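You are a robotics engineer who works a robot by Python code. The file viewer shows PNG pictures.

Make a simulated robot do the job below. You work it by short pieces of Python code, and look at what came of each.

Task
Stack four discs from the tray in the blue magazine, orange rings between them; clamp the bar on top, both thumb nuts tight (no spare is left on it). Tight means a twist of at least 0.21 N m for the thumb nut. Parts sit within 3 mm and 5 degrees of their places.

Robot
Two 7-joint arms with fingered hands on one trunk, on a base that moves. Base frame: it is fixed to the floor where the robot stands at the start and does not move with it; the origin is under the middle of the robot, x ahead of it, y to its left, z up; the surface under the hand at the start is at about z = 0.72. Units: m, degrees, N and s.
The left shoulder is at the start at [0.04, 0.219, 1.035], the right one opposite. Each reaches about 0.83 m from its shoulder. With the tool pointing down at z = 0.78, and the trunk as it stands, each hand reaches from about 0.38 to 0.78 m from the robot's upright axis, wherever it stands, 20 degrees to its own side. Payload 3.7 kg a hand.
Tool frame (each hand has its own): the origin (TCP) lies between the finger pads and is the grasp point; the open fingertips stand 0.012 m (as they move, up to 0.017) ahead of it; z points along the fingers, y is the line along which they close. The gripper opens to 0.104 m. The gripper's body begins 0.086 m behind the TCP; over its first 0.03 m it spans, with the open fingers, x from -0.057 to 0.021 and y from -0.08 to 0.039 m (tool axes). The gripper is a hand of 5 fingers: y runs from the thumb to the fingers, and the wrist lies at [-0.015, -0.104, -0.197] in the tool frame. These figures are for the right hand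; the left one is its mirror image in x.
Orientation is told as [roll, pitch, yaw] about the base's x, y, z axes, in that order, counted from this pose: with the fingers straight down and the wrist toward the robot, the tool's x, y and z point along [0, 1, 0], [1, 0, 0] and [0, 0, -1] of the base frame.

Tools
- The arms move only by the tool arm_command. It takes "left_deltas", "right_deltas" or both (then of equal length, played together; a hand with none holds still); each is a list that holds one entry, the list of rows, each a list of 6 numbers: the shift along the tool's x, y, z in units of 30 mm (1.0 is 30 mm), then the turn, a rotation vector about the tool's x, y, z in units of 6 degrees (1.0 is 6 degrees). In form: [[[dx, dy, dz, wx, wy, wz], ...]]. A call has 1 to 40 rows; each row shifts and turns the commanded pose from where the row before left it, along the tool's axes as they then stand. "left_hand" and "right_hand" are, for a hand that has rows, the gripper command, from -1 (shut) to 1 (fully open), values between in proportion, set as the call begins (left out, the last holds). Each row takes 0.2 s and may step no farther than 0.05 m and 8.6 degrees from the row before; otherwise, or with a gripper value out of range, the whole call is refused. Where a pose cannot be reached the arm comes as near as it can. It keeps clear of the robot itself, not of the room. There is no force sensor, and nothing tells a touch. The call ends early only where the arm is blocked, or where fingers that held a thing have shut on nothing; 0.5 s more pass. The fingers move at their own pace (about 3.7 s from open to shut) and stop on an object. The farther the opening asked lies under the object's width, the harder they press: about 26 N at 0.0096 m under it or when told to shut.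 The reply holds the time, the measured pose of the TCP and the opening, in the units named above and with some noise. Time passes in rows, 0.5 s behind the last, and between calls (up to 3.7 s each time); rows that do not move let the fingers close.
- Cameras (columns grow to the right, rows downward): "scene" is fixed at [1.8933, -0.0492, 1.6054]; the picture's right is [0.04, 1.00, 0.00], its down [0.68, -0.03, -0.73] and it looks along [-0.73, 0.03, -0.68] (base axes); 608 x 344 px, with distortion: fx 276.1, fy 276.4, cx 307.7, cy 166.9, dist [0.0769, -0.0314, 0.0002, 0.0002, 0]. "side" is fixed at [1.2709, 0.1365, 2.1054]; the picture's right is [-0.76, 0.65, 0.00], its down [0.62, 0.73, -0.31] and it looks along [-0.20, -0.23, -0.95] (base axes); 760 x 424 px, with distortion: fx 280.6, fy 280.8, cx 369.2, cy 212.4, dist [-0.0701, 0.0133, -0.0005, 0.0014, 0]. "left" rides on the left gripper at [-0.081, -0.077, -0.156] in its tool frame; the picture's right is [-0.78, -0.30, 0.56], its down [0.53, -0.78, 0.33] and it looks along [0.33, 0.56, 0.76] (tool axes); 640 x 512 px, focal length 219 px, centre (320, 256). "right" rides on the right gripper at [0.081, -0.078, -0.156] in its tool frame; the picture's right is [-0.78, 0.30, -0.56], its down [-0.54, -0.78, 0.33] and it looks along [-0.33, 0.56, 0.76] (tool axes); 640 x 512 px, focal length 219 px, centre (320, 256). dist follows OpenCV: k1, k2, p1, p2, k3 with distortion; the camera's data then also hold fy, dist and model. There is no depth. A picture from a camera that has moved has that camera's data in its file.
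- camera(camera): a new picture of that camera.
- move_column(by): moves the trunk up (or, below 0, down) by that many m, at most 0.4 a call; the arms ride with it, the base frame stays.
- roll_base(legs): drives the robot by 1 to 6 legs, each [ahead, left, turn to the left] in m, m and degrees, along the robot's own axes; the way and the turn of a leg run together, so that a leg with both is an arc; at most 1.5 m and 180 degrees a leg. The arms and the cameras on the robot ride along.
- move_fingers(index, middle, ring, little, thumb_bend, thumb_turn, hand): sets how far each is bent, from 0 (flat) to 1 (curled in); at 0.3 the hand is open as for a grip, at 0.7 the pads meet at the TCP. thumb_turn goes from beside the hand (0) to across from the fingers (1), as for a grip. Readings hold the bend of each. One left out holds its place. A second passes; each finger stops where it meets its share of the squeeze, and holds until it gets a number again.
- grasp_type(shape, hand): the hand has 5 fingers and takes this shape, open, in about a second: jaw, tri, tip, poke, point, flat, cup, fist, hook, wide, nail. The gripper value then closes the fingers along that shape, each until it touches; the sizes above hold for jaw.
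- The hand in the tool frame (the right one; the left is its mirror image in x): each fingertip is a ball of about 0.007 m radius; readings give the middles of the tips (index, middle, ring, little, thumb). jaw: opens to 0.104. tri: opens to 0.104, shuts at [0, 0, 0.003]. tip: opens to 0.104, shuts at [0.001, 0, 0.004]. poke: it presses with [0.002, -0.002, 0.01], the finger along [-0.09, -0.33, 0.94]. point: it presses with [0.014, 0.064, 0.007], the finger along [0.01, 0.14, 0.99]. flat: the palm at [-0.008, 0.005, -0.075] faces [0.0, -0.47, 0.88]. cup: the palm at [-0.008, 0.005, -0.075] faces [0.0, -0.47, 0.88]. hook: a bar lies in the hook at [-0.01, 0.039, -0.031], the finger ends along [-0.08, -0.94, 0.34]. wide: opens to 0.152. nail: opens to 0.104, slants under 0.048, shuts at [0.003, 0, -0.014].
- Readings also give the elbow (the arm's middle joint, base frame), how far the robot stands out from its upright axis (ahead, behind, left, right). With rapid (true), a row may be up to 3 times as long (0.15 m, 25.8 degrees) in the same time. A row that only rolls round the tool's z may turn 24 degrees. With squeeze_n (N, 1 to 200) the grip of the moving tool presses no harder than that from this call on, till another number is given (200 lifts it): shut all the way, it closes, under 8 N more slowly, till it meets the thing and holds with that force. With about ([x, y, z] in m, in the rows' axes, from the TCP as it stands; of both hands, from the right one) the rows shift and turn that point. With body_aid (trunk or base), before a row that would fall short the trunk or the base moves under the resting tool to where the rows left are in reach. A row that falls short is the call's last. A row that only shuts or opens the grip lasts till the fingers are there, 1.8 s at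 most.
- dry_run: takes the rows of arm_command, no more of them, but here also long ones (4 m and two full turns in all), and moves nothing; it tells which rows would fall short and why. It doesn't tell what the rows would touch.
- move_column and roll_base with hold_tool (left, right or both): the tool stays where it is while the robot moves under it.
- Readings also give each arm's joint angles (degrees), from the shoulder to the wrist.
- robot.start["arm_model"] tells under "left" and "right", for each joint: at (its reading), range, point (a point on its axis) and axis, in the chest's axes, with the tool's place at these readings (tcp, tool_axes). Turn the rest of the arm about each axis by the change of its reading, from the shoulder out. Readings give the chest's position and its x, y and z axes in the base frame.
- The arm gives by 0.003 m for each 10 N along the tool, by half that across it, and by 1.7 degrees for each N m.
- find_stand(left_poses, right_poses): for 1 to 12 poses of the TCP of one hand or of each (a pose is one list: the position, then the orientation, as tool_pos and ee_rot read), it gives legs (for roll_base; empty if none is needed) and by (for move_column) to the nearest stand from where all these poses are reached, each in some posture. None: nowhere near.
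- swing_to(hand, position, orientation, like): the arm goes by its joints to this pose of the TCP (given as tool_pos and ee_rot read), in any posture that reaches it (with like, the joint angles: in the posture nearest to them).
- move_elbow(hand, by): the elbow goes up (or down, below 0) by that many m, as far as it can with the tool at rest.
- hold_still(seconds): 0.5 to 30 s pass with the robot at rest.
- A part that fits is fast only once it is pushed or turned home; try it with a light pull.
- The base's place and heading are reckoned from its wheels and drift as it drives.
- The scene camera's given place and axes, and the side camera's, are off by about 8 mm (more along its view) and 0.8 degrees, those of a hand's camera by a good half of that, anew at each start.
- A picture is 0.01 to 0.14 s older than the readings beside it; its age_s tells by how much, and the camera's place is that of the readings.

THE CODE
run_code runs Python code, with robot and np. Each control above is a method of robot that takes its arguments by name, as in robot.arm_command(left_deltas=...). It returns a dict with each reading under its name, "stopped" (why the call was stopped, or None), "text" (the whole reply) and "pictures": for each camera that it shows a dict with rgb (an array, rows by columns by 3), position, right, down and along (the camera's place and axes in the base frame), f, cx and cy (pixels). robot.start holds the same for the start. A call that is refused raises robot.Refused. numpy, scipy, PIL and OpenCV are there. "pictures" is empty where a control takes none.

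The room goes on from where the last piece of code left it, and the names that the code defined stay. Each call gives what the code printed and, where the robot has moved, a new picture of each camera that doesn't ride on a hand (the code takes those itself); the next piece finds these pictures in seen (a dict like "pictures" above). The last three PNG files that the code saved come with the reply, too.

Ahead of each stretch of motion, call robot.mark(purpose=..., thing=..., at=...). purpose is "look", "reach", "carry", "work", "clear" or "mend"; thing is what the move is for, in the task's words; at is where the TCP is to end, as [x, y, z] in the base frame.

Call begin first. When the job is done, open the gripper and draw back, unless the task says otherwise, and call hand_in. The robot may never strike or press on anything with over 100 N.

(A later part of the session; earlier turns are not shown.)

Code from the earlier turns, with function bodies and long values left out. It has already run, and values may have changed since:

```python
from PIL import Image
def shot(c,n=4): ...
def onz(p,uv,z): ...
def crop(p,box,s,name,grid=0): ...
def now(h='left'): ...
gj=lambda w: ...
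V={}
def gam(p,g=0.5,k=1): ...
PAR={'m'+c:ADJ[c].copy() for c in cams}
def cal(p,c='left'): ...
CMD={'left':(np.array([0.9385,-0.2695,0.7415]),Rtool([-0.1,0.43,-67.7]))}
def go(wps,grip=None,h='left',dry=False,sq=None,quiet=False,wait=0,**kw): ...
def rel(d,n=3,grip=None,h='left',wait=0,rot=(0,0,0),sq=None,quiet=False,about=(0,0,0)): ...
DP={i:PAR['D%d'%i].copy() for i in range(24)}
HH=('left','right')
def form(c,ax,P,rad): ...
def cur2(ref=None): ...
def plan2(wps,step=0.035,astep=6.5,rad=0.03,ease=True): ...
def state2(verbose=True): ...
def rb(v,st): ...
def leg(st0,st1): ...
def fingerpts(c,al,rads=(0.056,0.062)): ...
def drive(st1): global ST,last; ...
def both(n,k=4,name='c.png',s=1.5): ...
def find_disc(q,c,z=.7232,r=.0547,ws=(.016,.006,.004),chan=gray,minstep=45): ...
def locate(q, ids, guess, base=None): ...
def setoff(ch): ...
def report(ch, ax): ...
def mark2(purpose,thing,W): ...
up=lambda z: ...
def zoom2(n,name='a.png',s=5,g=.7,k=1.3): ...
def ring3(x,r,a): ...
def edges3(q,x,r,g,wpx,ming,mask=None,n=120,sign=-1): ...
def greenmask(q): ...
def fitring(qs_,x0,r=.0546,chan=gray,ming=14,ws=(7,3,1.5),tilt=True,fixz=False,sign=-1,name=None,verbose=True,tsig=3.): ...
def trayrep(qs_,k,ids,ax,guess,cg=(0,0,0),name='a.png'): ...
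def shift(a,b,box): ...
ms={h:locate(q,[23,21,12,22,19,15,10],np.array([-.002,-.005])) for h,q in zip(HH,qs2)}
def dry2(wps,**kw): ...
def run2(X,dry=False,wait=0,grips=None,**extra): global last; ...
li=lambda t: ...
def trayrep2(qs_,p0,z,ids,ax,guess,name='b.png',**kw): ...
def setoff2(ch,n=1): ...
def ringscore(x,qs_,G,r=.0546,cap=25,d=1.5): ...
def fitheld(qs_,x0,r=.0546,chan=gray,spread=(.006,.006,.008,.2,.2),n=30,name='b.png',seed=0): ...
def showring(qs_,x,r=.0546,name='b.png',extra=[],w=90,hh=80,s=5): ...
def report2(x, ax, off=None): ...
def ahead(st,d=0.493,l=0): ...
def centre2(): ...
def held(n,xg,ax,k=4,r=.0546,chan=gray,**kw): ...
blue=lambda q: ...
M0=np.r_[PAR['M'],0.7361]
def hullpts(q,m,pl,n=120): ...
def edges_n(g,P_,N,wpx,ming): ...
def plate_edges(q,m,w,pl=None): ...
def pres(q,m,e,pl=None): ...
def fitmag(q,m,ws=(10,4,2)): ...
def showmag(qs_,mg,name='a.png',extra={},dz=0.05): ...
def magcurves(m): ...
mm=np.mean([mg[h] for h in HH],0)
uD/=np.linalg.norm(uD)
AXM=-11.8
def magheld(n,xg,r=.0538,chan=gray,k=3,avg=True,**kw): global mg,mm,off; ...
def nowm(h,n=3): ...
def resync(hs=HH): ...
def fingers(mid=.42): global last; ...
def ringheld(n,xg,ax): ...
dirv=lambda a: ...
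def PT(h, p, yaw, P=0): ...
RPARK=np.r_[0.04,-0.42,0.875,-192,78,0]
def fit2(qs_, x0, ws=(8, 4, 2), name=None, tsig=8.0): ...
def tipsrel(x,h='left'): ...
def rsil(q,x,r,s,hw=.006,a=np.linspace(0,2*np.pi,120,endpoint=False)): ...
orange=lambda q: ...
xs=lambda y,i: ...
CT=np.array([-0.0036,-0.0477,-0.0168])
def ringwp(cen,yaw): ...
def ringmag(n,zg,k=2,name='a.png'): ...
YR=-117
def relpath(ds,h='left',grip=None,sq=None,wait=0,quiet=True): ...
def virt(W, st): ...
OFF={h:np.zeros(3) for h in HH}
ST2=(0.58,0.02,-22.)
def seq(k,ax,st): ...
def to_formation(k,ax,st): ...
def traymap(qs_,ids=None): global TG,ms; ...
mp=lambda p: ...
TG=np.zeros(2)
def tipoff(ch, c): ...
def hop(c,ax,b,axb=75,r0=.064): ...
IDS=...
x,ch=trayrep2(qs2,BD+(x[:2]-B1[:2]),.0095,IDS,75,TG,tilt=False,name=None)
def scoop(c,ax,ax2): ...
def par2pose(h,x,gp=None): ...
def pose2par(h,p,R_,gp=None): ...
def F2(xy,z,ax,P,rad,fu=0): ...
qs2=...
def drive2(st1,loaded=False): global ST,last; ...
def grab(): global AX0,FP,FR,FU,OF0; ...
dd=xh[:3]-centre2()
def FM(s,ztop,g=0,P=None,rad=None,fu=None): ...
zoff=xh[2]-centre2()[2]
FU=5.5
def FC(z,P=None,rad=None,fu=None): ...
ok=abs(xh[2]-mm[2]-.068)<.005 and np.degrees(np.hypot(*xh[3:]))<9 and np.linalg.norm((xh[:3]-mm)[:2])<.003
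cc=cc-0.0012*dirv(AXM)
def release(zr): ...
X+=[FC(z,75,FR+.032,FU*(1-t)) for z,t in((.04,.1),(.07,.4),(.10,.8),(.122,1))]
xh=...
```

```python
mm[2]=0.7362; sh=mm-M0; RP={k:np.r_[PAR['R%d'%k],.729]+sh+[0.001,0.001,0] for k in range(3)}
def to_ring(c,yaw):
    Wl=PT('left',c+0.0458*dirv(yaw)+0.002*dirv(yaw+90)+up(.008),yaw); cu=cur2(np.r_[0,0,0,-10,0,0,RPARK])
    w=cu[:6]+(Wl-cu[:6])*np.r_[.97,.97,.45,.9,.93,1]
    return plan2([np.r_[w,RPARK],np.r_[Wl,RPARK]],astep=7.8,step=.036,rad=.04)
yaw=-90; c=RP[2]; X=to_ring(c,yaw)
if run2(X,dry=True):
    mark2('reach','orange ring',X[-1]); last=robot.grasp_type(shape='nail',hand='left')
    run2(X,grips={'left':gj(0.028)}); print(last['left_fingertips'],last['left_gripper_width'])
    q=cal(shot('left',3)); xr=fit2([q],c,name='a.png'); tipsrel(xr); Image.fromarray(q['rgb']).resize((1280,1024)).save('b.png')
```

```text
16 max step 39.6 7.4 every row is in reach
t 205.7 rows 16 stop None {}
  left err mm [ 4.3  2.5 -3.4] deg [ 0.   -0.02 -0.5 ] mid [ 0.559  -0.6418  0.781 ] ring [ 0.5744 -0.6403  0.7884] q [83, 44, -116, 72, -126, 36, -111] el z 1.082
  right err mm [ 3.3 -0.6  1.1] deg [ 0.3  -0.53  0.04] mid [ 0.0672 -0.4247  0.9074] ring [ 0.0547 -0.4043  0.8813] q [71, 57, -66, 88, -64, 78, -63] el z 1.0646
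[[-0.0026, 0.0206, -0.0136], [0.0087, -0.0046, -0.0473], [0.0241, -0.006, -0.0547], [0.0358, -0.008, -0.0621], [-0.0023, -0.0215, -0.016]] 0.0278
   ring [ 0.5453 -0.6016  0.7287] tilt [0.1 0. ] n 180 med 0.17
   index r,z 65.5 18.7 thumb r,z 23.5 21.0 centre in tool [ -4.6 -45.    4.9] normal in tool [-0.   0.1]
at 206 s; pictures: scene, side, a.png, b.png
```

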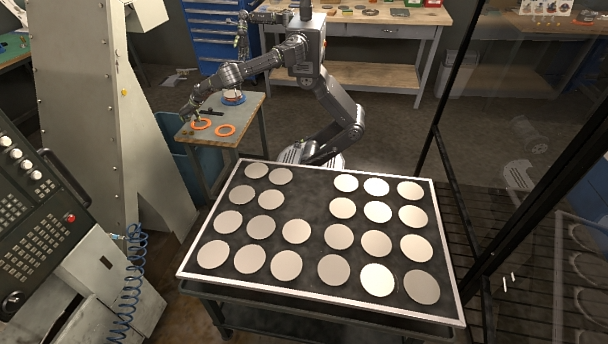

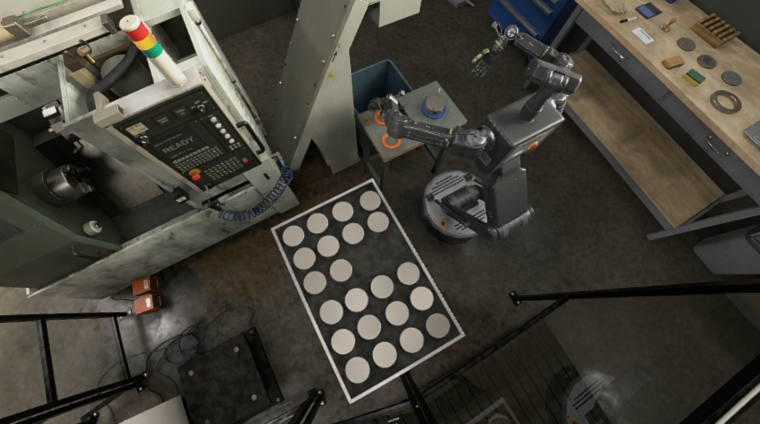

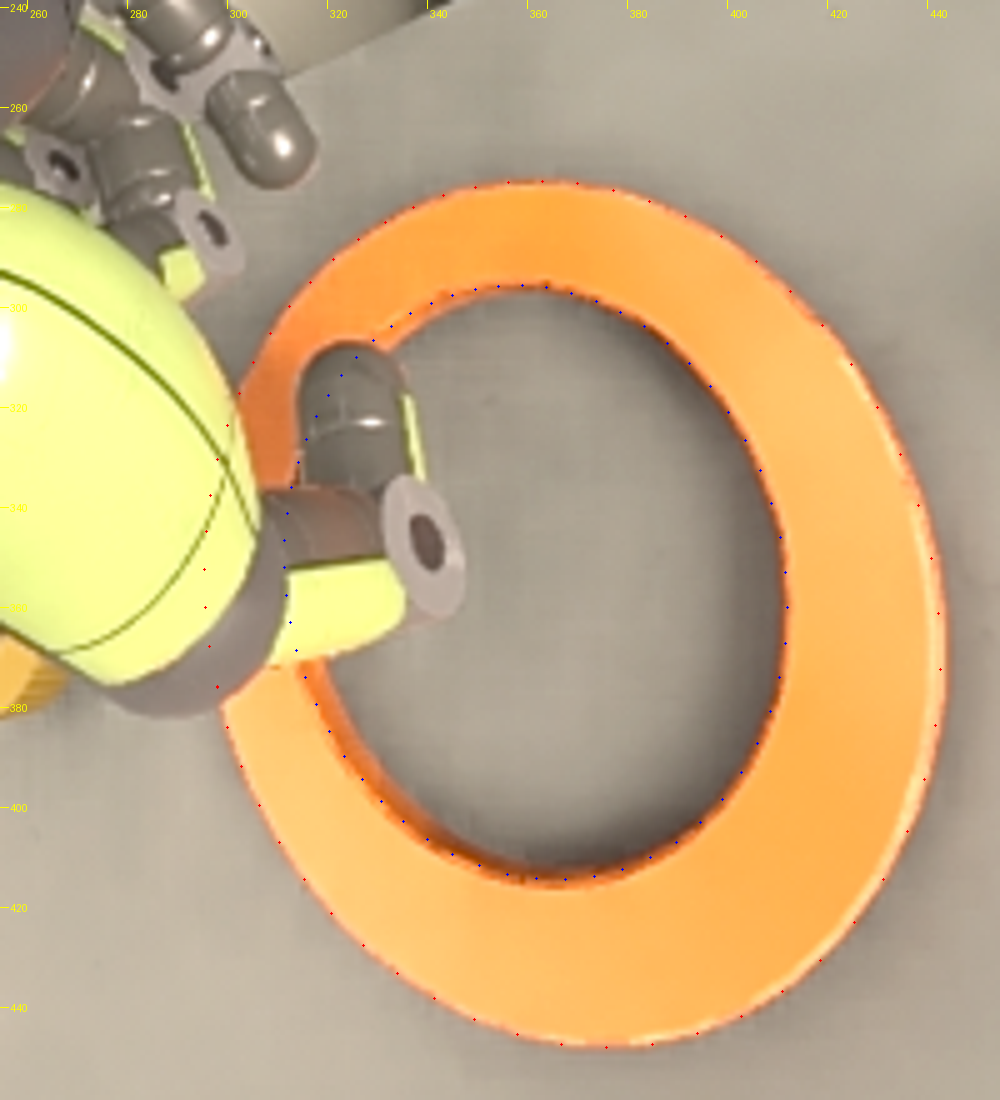

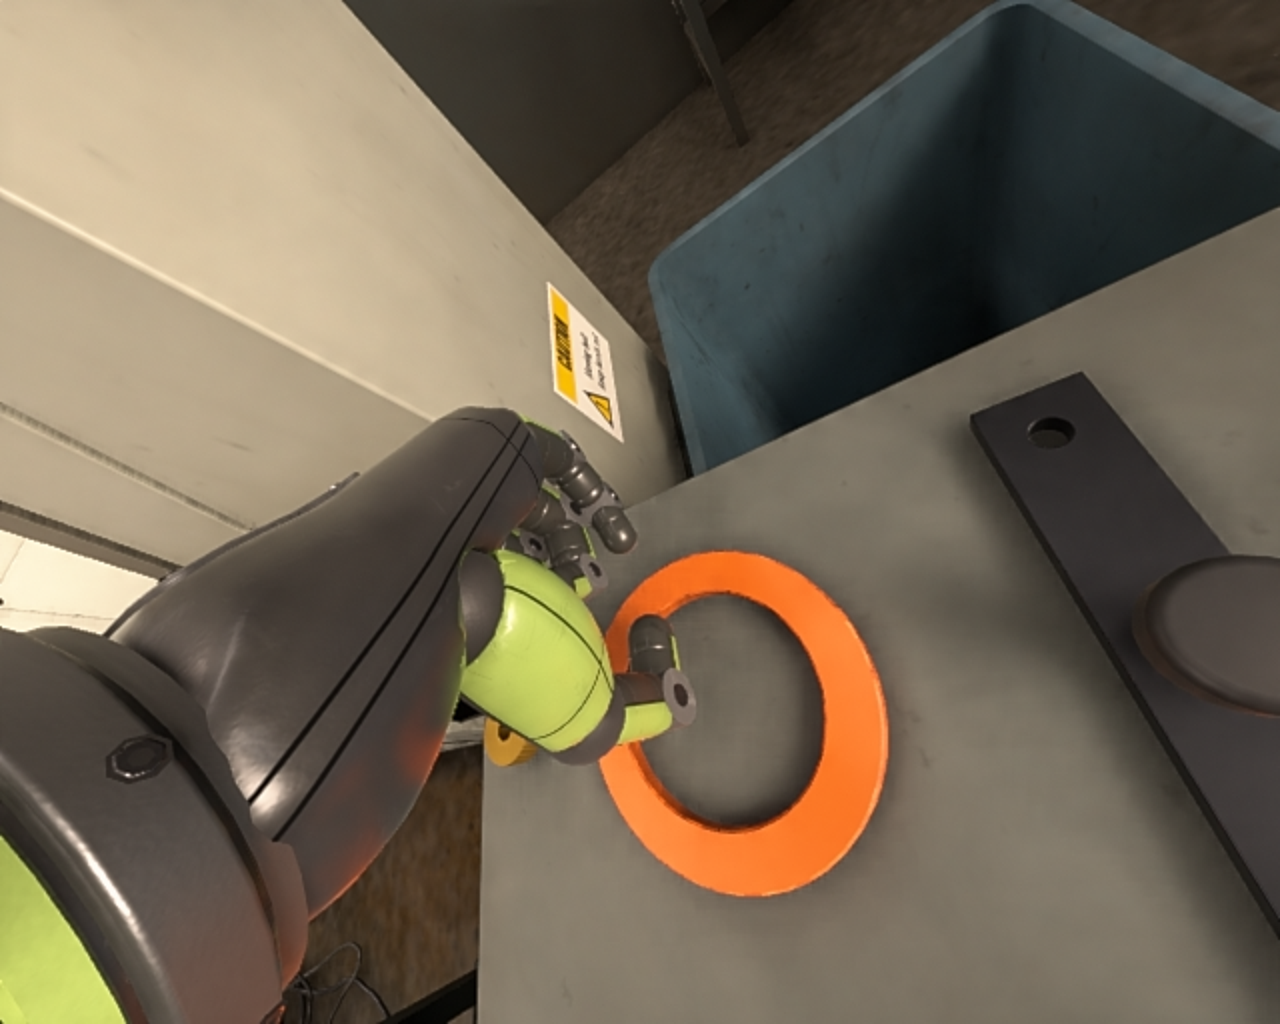

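```python
def pickring(xr):
    p,R_=now('left'); d=R_@(R_.T@(xr[:3]-p)-[-.0033,-.0472,-.0178]); t0=np.array(last['left_fingertips'])
    robot.mark(purpose='reach',thing='orange ring',at=[float(v) for v in p+d])
    relpath([d*[.7,.7,.35],d*[1,1,.75],d]); print('  tips gave',((np.array(last['left_fingertips'])-t0)*1e3)[[0,4]].round(1))
    x=fit2([cal(shot('left',1))],xr[:3]); tipsrel(x); return x
xr=pickring(xr)
p,R_=now('left')
if (R_.T@(xr[:3]-p))[2]<-.0158:
    rel([0,0,0],n=1,grip=-1,sq=8,wait=1,quiet=True)
    robot.mark(purpose='carry',thing='orange ring',at=[0.248,-0.507,0.757])
    rel([0,0,0.024],n=3,quiet=True)
    q=cal(shot('left',1)); xr=fit2([q],xr[:3]+up(.022),name='a.png',ws=(14,7,3,2)); tipsrel(xr)
```

```text
!! left joints allow a turn about the tool's z of [10.0, -80.0]
  rows 3 err mm [ 3.8  3.  -2.1] deg(tool) [-0.11 -0.16 -0.63] w 0.0281
  tips gave [[0. 0. 0.]
 [0. 0. 0.]]
   ring [ 0.5456 -0.6008  0.7277] tilt [ 0.1 -0.2] n 171 med 0.18
   index r,z 68.0 -1.7 thumb r,z 25.9 0.5 centre in tool [ -2.5 -47.4 -15.6] normal in tool [-0.3  0.2]
at 207 s; pictures: scene, side
```

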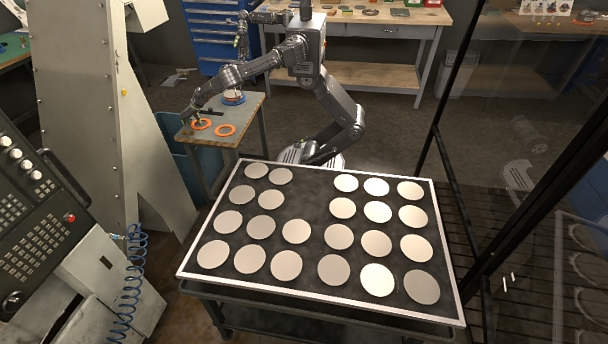

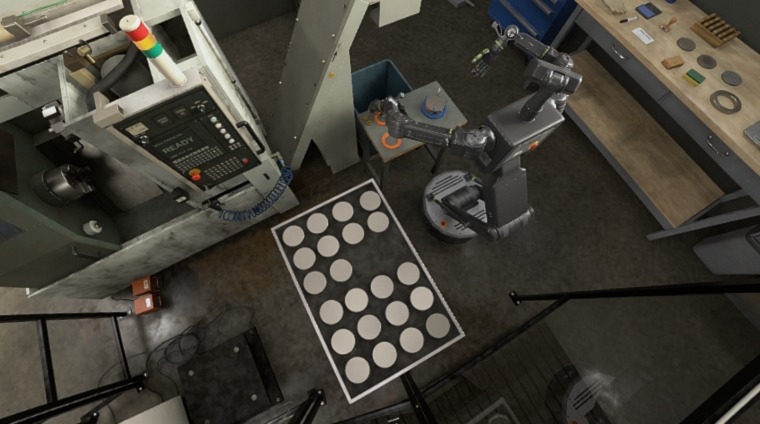

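```python
rel([0,0,-0.002],n=1,grip=-1,sq=8,wait=2,quiet=True); print(last['time'],last['left_fingertips'])
if last['left_gripper_width']>0.0125: rel([0,0,0],n=1,grip=-1,quiet=True); print(last['time'],last['left_fingertips'])
xr=fit2([cal(shot('left',1))],xr[:3]); tipsrel(xr)
robot.mark(purpose='carry',thing='orange ring',at=[0.248,-0.507,0.757])
rel([0,0,0.024],n=3,quiet=True)
q=cal(shot('left',1)); xr=fit2([q],xr[:3]+up(.022),name='a.png',ws=(14,7,3,2)); tipsrel(xr)
```

```text
!! left joints allow a turn about the tool's z of [10.0, -80.0]
  rows 3 err mm [3.3 2.9 0.8] deg(tool) [-0.22 -0.24 -0.52] w 0.0122
207.7 [[-0.0031, 0.012, -0.014], [0.0087, -0.0046, -0.0473], [0.0241, -0.006, -0.0547], [0.0358, -0.008, -0.0621], [-0.0013, -0.0148, -0.0145]]
   ring [ 0.5462 -0.601   0.7286] tilt [ 0.2 -0.2] n 159 med 0.15
   index r,z 59.2 -1.2 thumb r,z 32.4 -0.9 centre in tool [ -1.4 -47.2 -15.6] normal in tool [-0.4  0.4]
  !! left joints allow a turn about the tool's z of [10.0, -80.0]
  rows 3 err mm [ 2.4  4.1 -0.1] deg(tool) [-0.18 -0.24 -0.74] w 0.01
   ring [ 0.5418 -0.5999  0.7518] tilt [0.3 0.5] n 174 med 0.17
   index r,z 59.1 -2.1 thumb r,z 33.6 -0.7 centre in tool [ -4.8 -47.3 -15.7] normal in tool [0.3 0.5]
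at 209 s; pictures: scene, side, a.png
```

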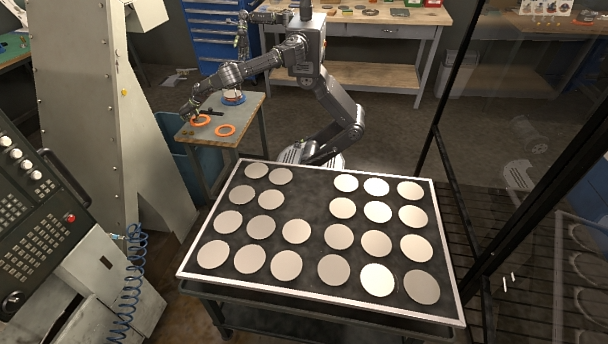

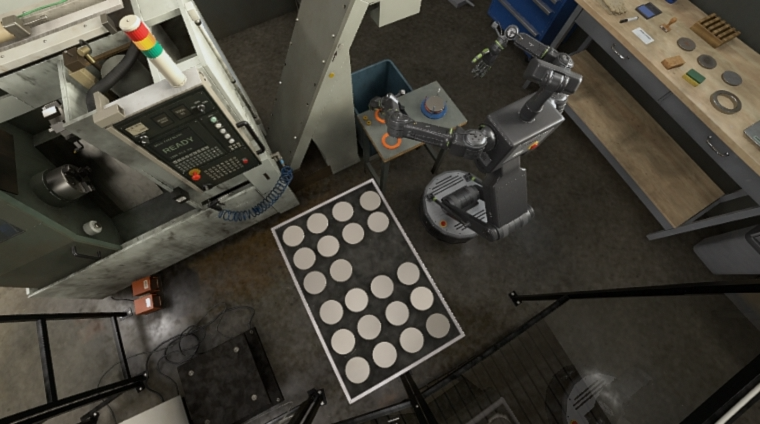

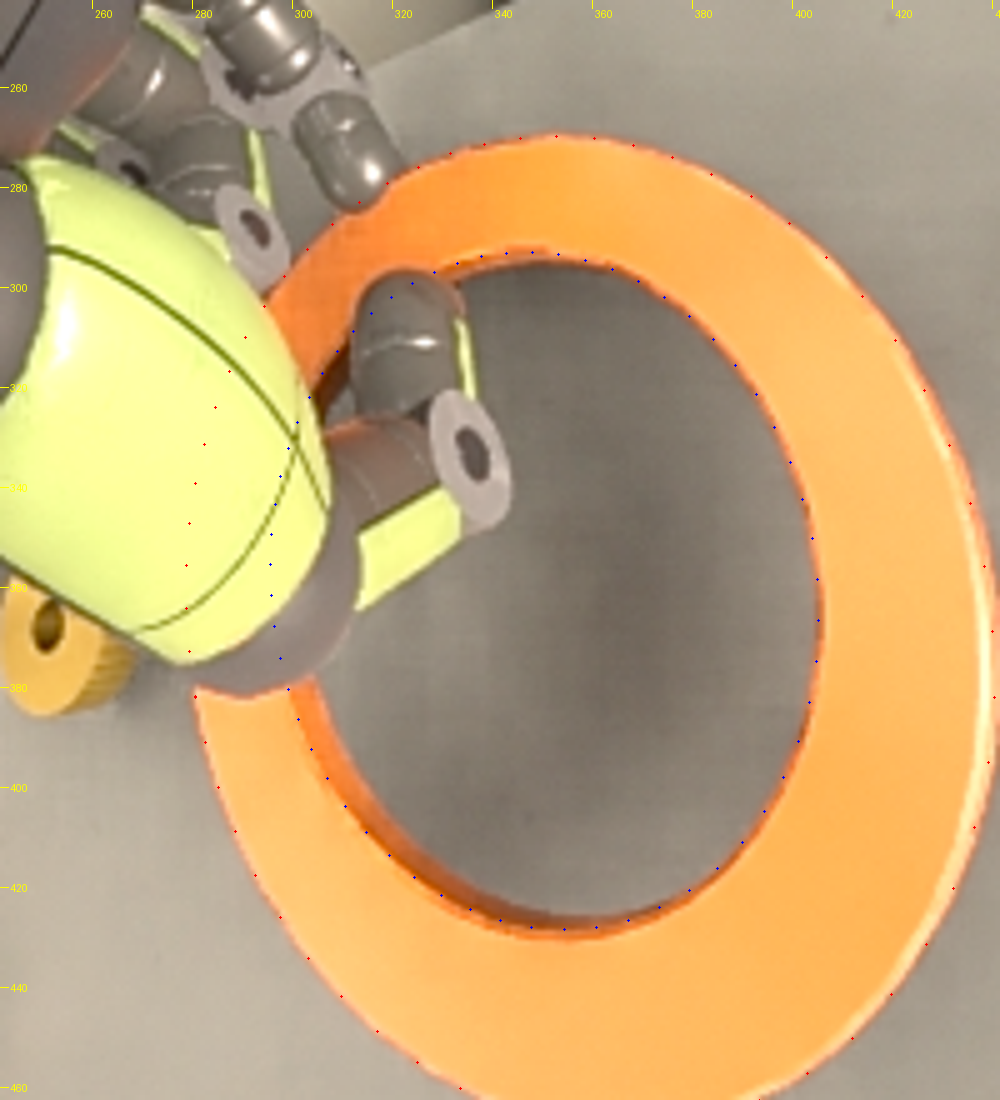

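```python
def carryring(xr,via):
    global CT
    p,R_=now('left'); CT=R_.T@(xr[:3]-p); e0=(CMD['left'][0]-p)*[.5,.5,0]
    wps=[ringwp(via,-98),ringwp(mm+e0+up(.134),YR),ringwp(mm+e0+up(.107),YR)]
    go(wps,rad=.05,quiet=True); xr,mL=ringmag('r10',None,k=1)
    e=(mL-xr[:3])*[1,1,0]
    if np.linalg.norm(e)<.008 and np.degrees(np.hypot(*xr[3:]))<5:
        dz=mL[2]+.088-xr[2]; relpath([e*.7+up(dz*.1),e*.9+up(dz*.27),e*.9+up(dz*.53),e*.9+up(dz*.8),e*.9+up(dz)]); xr,mL=ringmag('r11',None,k=1)
    return xr,mL
xr,mL=carryring(xr,[.45,-.555,.868])
```

```text
!! left joints allow a turn about the tool's z of [30.0, -120.0]
  rows 12 err mm [ 3.6  0.7 -2.4] deg(tool) [-0.35  0.17 -0.6 ] w 0.0095
   mag [ 0.2702 -0.4645  0.7358] 86 0.11
   mag [ 0.2684 -0.465   0.7371] 81 0.11
   ring [ 0.2724 -0.4676  0.8396] tilt [-0.4 -0.5] n 168 med 0.16
   index r,z 59.4 -2.0 thumb r,z 33.5 0.0 centre in tool [ -3.1 -47.6 -14.7] normal in tool [-0.4  0.2]
   ring [ 0.2723 -0.4676  0.8397] tilt [-0.3 -0.3] n 357 med 0.21
  ring - mag (A,D,z): left cam [  0.    3.8 103.8] both [  0.    3.8 104. ]
  !! left joints allow a turn about the tool's z of [30.0, -120.0]
  rows 5 err mm [2.9 0.4 0.3] deg(tool) [-0.34  0.06 -0.7 ] w 0.0095
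   mag [ 0.27   -0.4645  0.7359] 81 0.12
   mag [ 0.2684 -0.465   0.737 ] 81 0.12
   ring [ 0.2699 -0.4651  0.8262] tilt [-0.3 -0.2] n 170 med 0.16
   index r,z 59.4 -2.0 thumb r,z 33.5 0.0 centre in tool [ -3.1 -47.6 -14.8] normal in tool [-0.3  0.2]
   ring [ 0.2698 -0.4651  0.8263] tilt [-0.3 -0.2] n 353 med 0.16
  ring - mag (A,D,z): left cam [-0.5  0.4 90.4] both [-0.5  0.4 90.4]
at 214 s; pictures: scene, side, a.png, c.png
```

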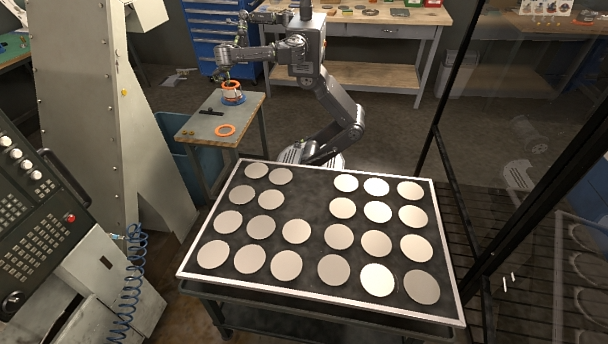

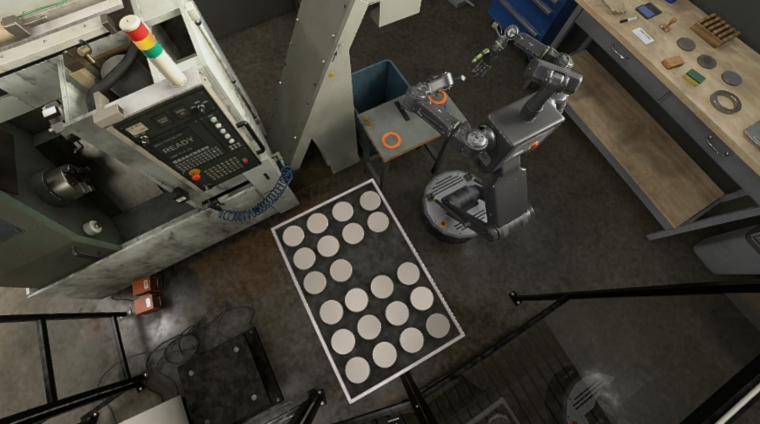

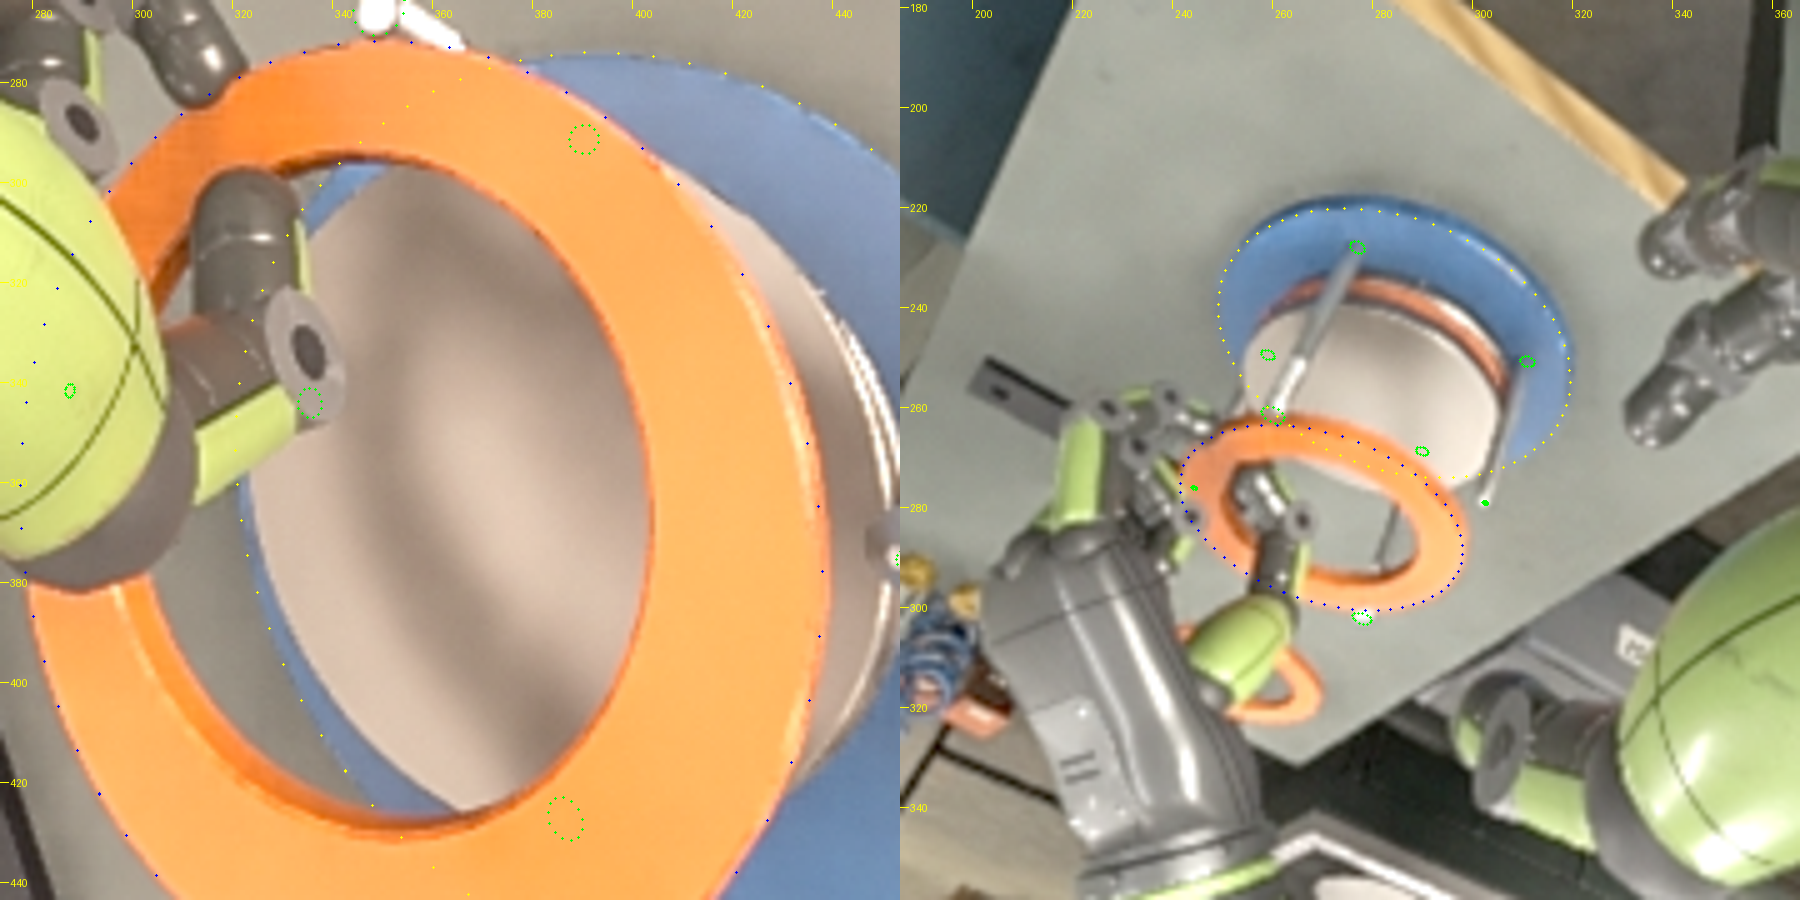

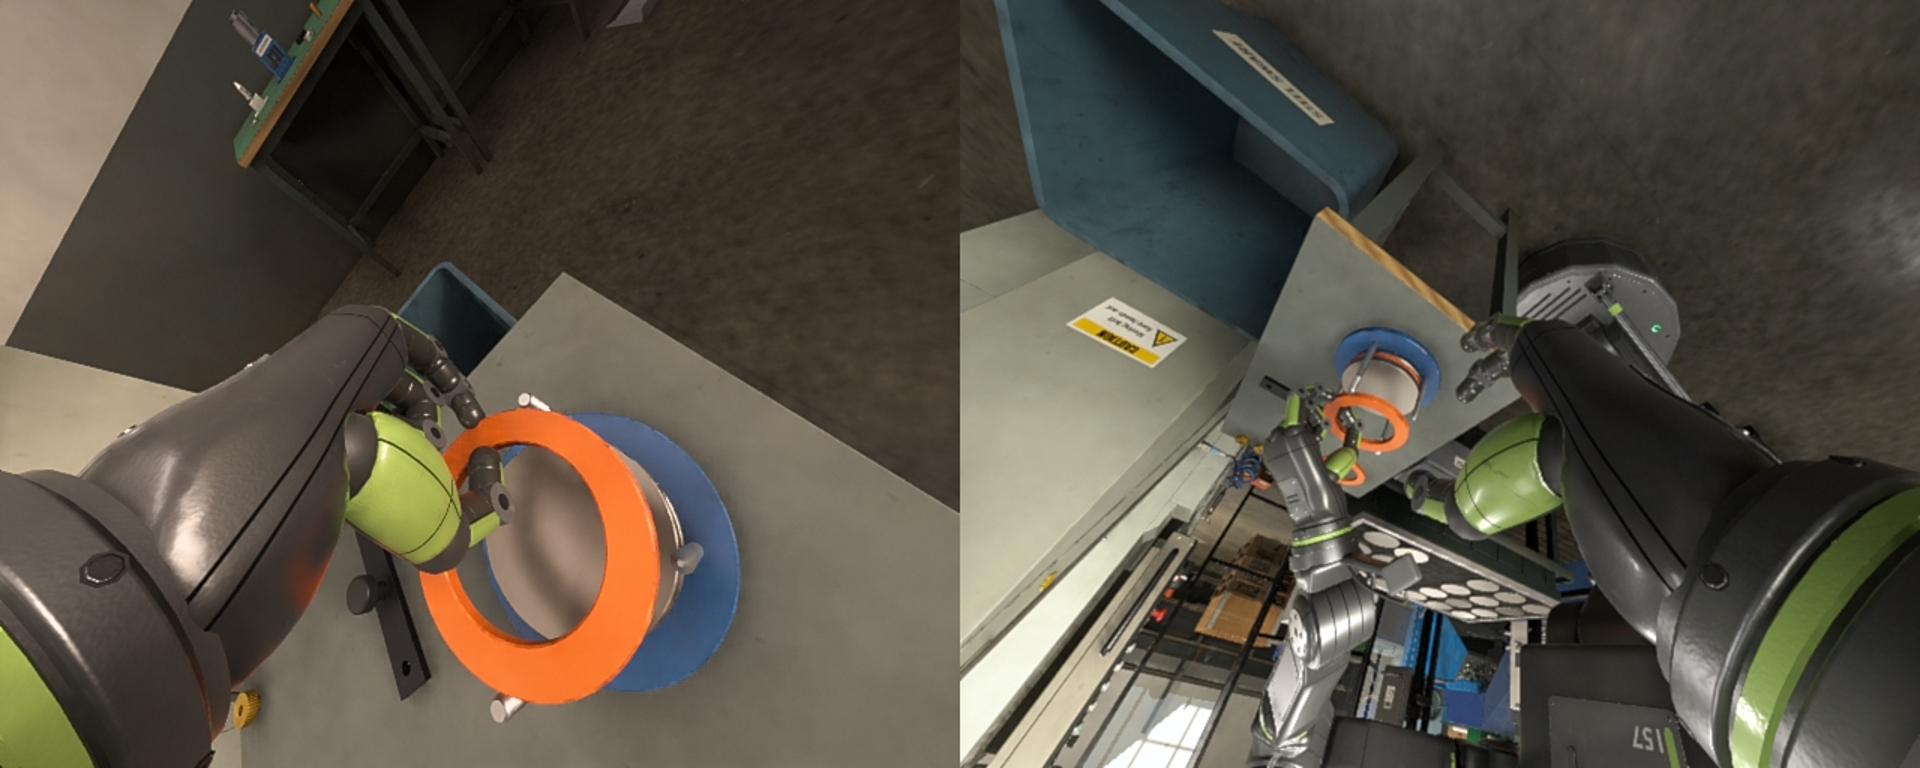

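```python
def setring(xr,mL,ztop):
    e=(mL-xr[:3])*[.6,.6,0]; dz=mL[2]+ztop+.0005-xr[2]; n=int(np.ceil(-dz/.011))+1
    relpath([e+up(dz*t) for t in (lambda s:s*s*(3-2*s)*.6+.4*s)(np.arange(1,n+1)/n)])
    xr,mL=ringmag('r13',None,k=1)
    if xr[2]-mL[2]<ztop+.003 and np.linalg.norm((xr[:3]-mL)[:2])<.0018:
        robot.mark(purpose='clear',thing='orange ring',at=[float(v) for v in CMD['left'][0]+up(.1)])
        rel([0,0,0],n=1,grip=gj(0.027),quiet=True); xr,mL=ringmag('r14',ztop,k=2)
    return xr,mL
xr,mL=setring(xr,mL,.0375)
```

```text
!! left joints allow a turn about the tool's z of [30.0, -110.0]
  rows 6 err mm [ 2.8  0.2 -1. ] deg(tool) [-0.3   0.11 -0.59] w 0.0095
   mag [ 0.271  -0.4648  0.7338] 70 0.11
   mag [ 0.2688 -0.465   0.7368] 73 0.14
   ring [ 0.27   -0.4649  0.7725] tilt [-0.3 -0.3] n 156 med 0.2
   index r,z 59.4 -2.0 thumb r,z 33.5 0.1 centre in tool [ -3.1 -47.6 -14.7] normal in tool [-0.3  0.2]
   ring [ 0.2699 -0.465   0.7724] tilt [-0.3 -0.5] n 302 med 0.2
  ring - mag (A,D,z): left cam [-0.9 -0.5 38.8] both [-0.9 -0.5 38.7]
  !! left joints allow a turn about the tool's z of [30.0, -110.0]
  rows 1 err mm [1.  0.8 1. ] deg(tool) [-0.4   0.06 -0.64] w 0.0279
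   mag [ 0.2692 -0.4645  0.7351] 69 0.1
   mag [ 0.2688 -0.4649  0.7367] 73 0.14
   ring [ 0.2683 -0.4647  0.7722] tilt [-0.2 -0.3] n 158 med 0.17
   index r,z 68.5 1.6 thumb r,z 25.1 2.5 centre in tool [ -2.8 -47.4 -12.6] normal in tool [-0.2  0.4]
   ring [ 0.2683 -0.4647  0.7723] tilt [-0.1 -0.2] n 295 med 0.18
  ring - mag (A,D,z): left cam [-0.9 -0.2 37.1] both [-0.9 -0.2 37.2]
at 217 s; pictures: scene, side, a.png, c.png
```

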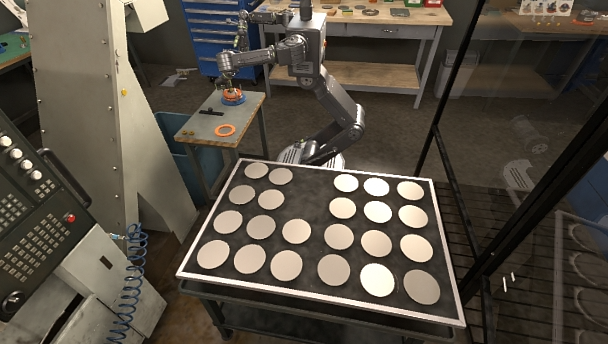

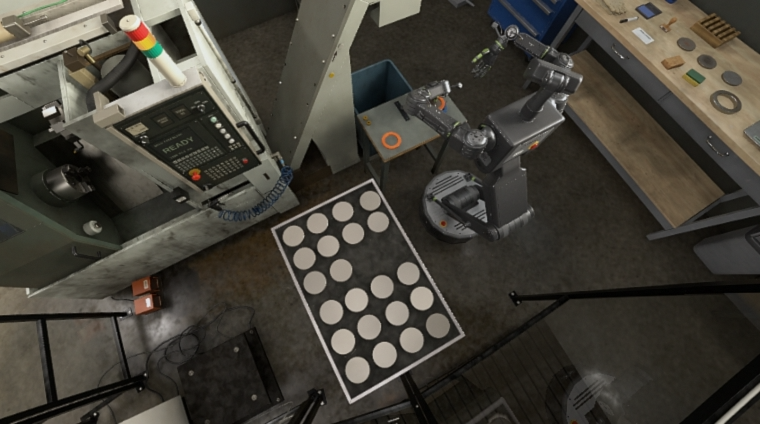

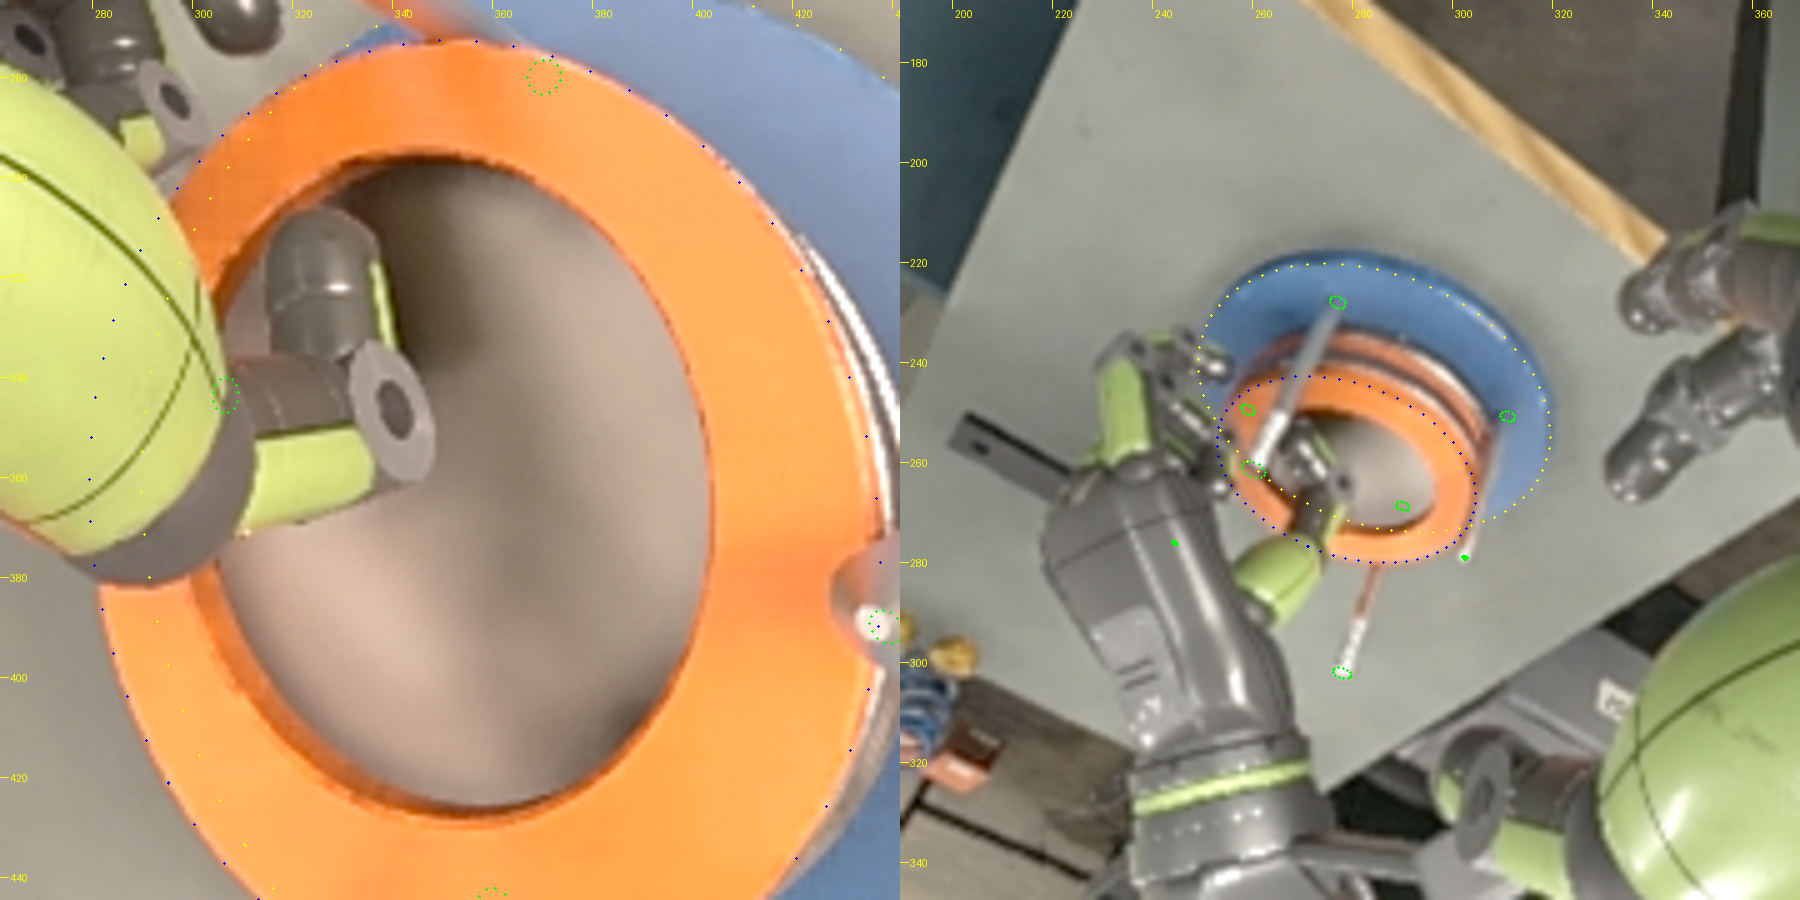

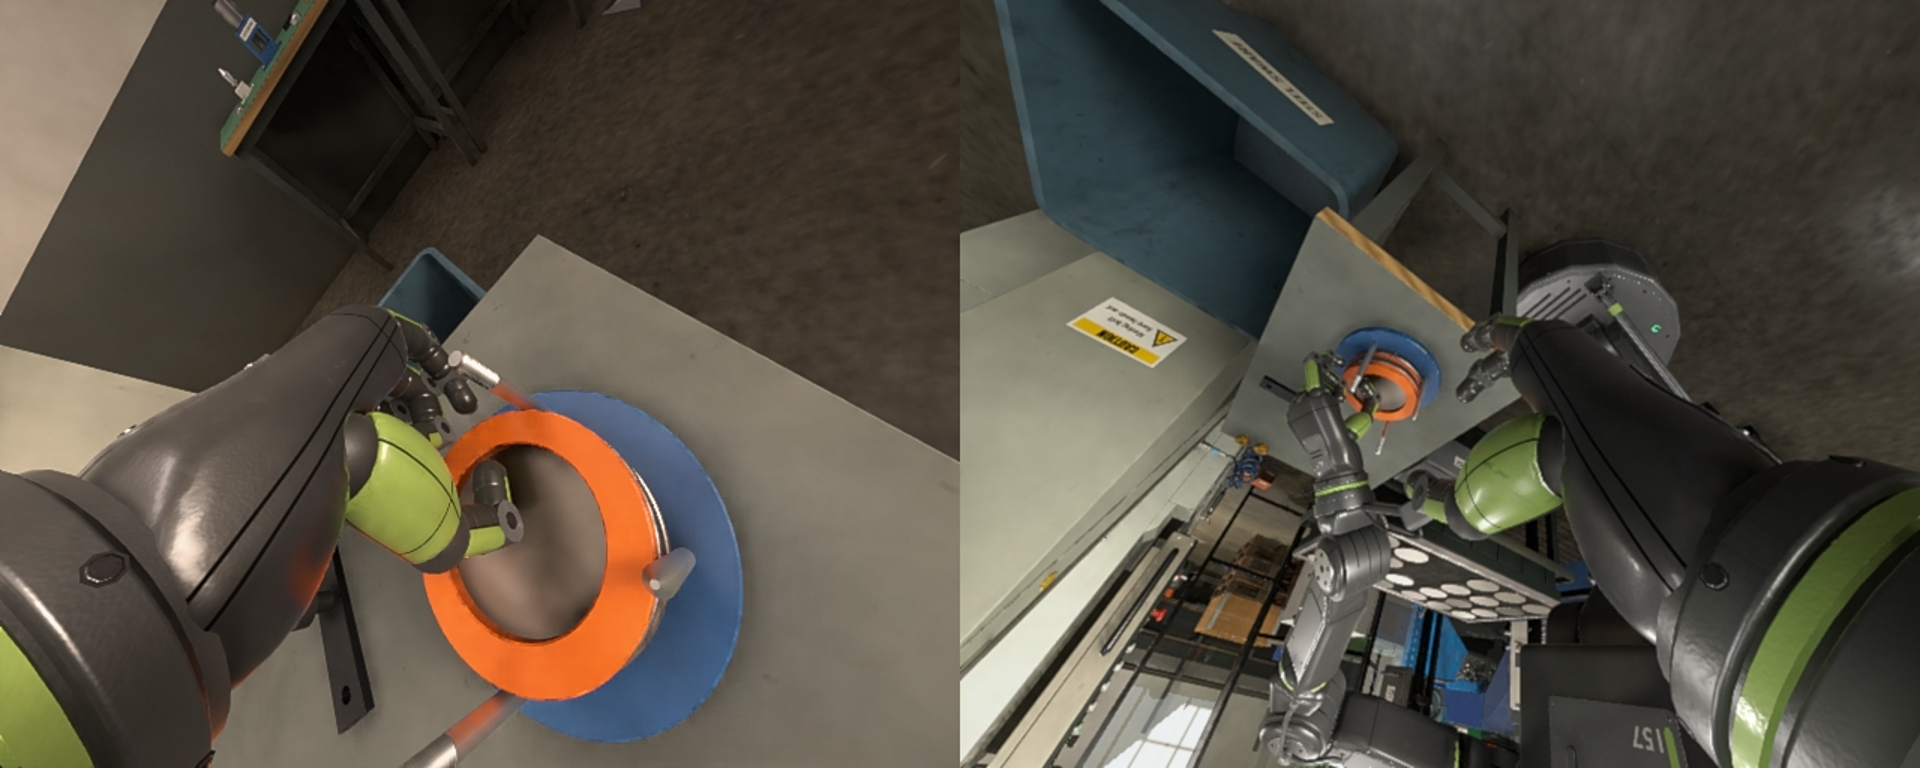

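```python
q=cal(V['t4R'],'right'); crop(gam(q,.7,1.2),(420,0,640,290),4,'a.png',20)
pts=np.array([onz(q,uv,.73) for uv in[(447,0),(578,200),(480,261)]]); print(pts.round(4))
ui=dirv(77.3); uj=dirv(-12.7)
for k in(22,23): print(k,((pts-mp(DP[k]))@np.array([ui,uj]).T*1e3).round(0).tolist())
```

```text
[[[ 1.0523 -0.3812  0.73  ]]

 [[ 0.8632 -0.3331  0.73  ]]

 [[ 0.8807 -0.2453  0.73  ]]]
22 [[[-87.0, -10.0]], [[-82.0, -205.0]], [[8.0, -207.0]]]
23 [[[-100.0, 144.0]], [[-94.0, -51.0]], [[-5.0, -53.0]]]
at 217 s; pictures: a.png
```

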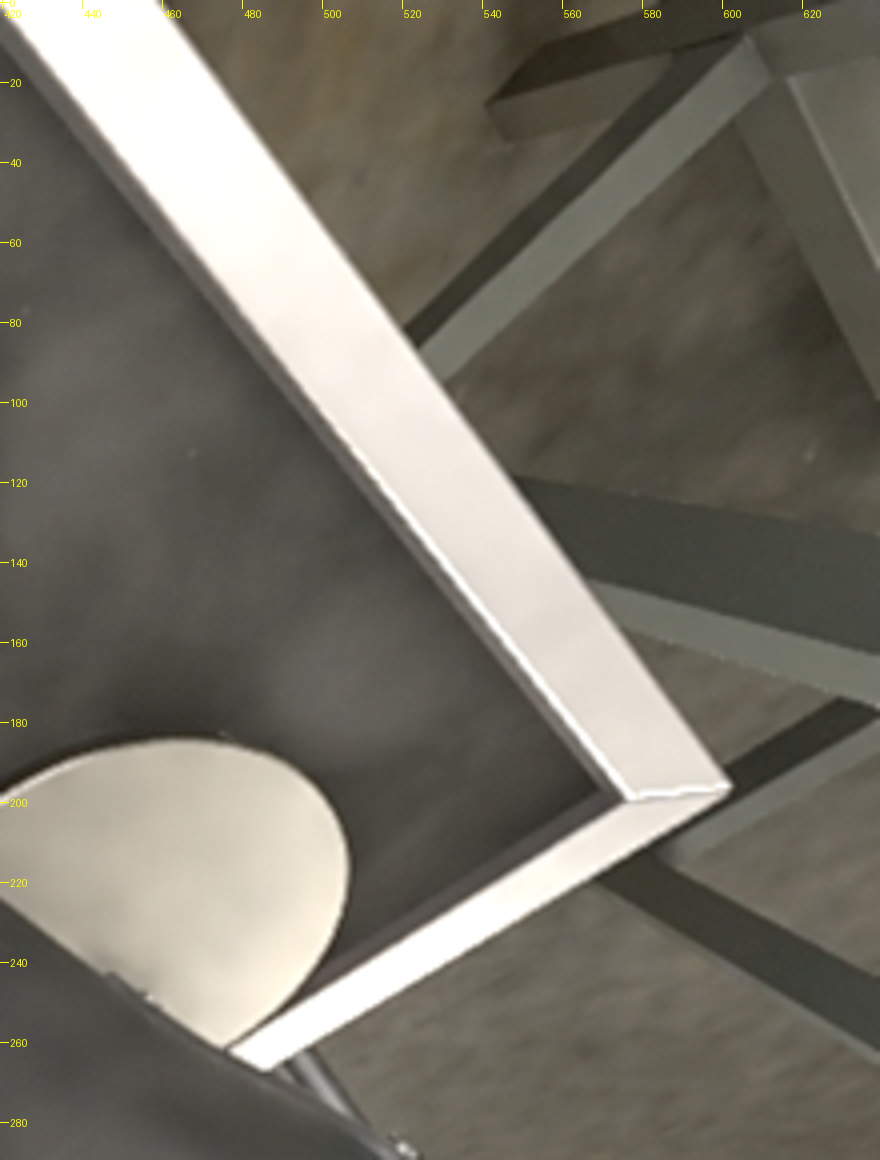

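```python
def fetch(k,ax,rise,r0=.065):
    global last,OFF,qs2,x,ch
    OFF={h:np.zeros(3) for h in HH}
    cu=cur2(np.r_[0,0,0,-117,0,0,RPARK]); w1=cu+np.r_[0,0,rise,np.zeros(9)]; W=virt(F2(DP[k],.865,ax,64,.070),ST2)
    X=plan2([w1,w1+(W-w1)*np.r_[[.5]*6,[.35]*6],W],astep=7.8,step=.038,rad=.015)
    if not run2(X,dry=True): return
    mark2('clear','orange ring',X[-1]); run2(X,grips={'left':gj(0.085)},squeeze_n=200)
    mark2('reach','disc',F2(DP[k],.74,ax,63,r0))
    last=robot.move_fingers(index=0.1,middle=0.40,ring=0.1,little=0.1,thumb_turn=0.70,hand='left')
    last=robot.move_fingers(index=0.1,middle=0.40,ring=0.1,hand='right')
    drive2(ST2); print(last['left_fingertips'],last['right_fingertips'])
    qs2=both('t1',k=1,name=None); traymap(qs2); traymap(qs2); c=mp(DP[k]); tipoff({h:ms[h](DP[k]) for h in HH},c)
    X=plan2([F2(c,c[2]+.05,ax,63,r0+.001),F2(c,c[2]+.014,ax,63,r0)],step=.04)
    if run2(X,dry=True):
        run2(X); qs2=both('t2',k=2); traymap(qs2); x,ch=trayrep2(qs2,DP[k],0,IDS,ax,TG,tilt=False,fixz=True)
IDS=[13,19,16,22,21,20,18,14,23]
fetch(22,72,.105)
```

```text
20 max step 37.7 7.7 every row is in reach
t 221.6 rows 20 stop None {}
  left err mm [ 1.  -0.9 -0.3] deg [ 0.18 -0.49 -0.09] mid [ 0.1943 -0.5372  0.9594] ring [ 0.2016 -0.5217  0.9651] q [86, 10, -83, 59, -80, 72, -39] el z 1.1011
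  right err mm [ 5.  -0.6 -2.2] deg [ 0.03 -0.38  0.11] mid [ 0.0987 -0.5233  0.8874] ring [ 0.0786 -0.5033  0.8661] q [82, 32, -73, 60, -78, 86, -66] el z 1.0832
t 228.2 leg [ 0.124  0.219 79.   ] at (0.571, 0.0145, -22.2) None None
  left err mm [-0.8  3.8 -0.7] deg [ 0.12 -0.34 -0.  ] mid [ 1.0808 -0.2657  0.8911] ring [ 1.0724 -0.2275  0.8623] q [86, 10, -83, 59, -80, 72, -39] el z 1.1
  right err mm [ 1.   5.6 -1.6] deg [ 0.15 -0.37  0.2 ] mid [ 1.0599 -0.3343  0.8912] ring [ 1.0306 -0.3596  0.8626] q [82, 32, -73, 61, -78, 86, -66] el z 1.0859
[[-0.0098, 0.0866, -0.0132], [0.0115, 0.0466, 0.0046], [0.0313, 0.0872, -0.0132], [0.0502, 0.0718, -0.0295], [-0.044, -0.0523, -0.0042]] [[0.0089, 0.0856, -0.0129], [-0.011, 0.0461, 0.0039], [-0.0309, 0.0864, -0.0134], [-0.0499, 0.0711, -0.0301], [0.0005, -0.0206, 0.0031]]
  tray [19, 16, 22, 21, 20, 18] [ -1.3   3.4 723.2] 0.47 rms 0.2
  tray [13, 19, 16, 22, 21, 20, 18, 14] [  2.1   3.1 723.9] 0.28 rms 0.17
  tray [19, 16, 22, 21, 20, 18] [ -1.3   3.4 723.2] 0.47 rms 0.2
  tray [13, 19, 16, 22, 21, 20, 18, 14] [  2.1   3.1 723.9] 0.28 rms 0.17
  OFF {'left': array([-0.6, -4.1,  2.1]), 'right': array([ 1.3, -5.8,  2.7])}
5 max step 31.9 0.4 every row is in reach
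t 230.3 rows 5 stop None {}
  left err mm [-1.4  1.4  2.1] deg [ 0.21 -0.38 -0.09] mid [ 1.0886 -0.2675  0.7679] ring [ 1.0813 -0.2294  0.7398] q [76, 6, -86, 49, -83, 63, -48] el z 1.0384
  right err mm [-1.7  7.1 -1.3] deg [ 0.34 -0.21  0.1 ] mid [ 1.0714 -0.3234  0.766 ] ring [ 1.0421 -0.3492  0.7379] q [71, 26, -76, 51, -81, 76, -74] el z 1.0276
  tray [19, 16, 22, 21, 20, 18] [ -1.9   3.9 723.1] 0.58 rms 0.26
  tray [13, 16, 22, 21, 20, 18, 14] [ -0.1   3.3 724.4] 0.26 rms 0.29
  tray [19, 16, 22, 21, 20, 18] [ -1.9   3.9 723.1] 0.58 rms 0.26
  tray [13, 16, 22, 21, 20, 18, 14] [ -0.1   3.3 724.4] 0.26 rms 0.29
   ring fit [ 1.0806 -0.2947  0.7238] tilt [0. 0.] inliers [80, 100]
   from guess [-0.2 -0.2 -0. ] hand offsets {'left': array([-0.8,  0.1, -0.6]), 'right': array([ 0.8, -0.1,  0.6])}
  left index [62.4 21.2 17.1] r 65.9 ring [ 62.4 -18.6  16.6] r 65.1 mid [28.  0. 45.] thumb [ -8.  56. 137.] rigid [62.   1.  18.4]
  right index [63.  19.3 13.8] r 65.8 ring [ 63.9 -20.5  13.5] r 67.1 mid [30. -1. 42.] thumb [  1.  11. 102.] rigid [63.1 -0.2 14.3]
at 230 s; pictures: scene, side, c.png, b.png
```

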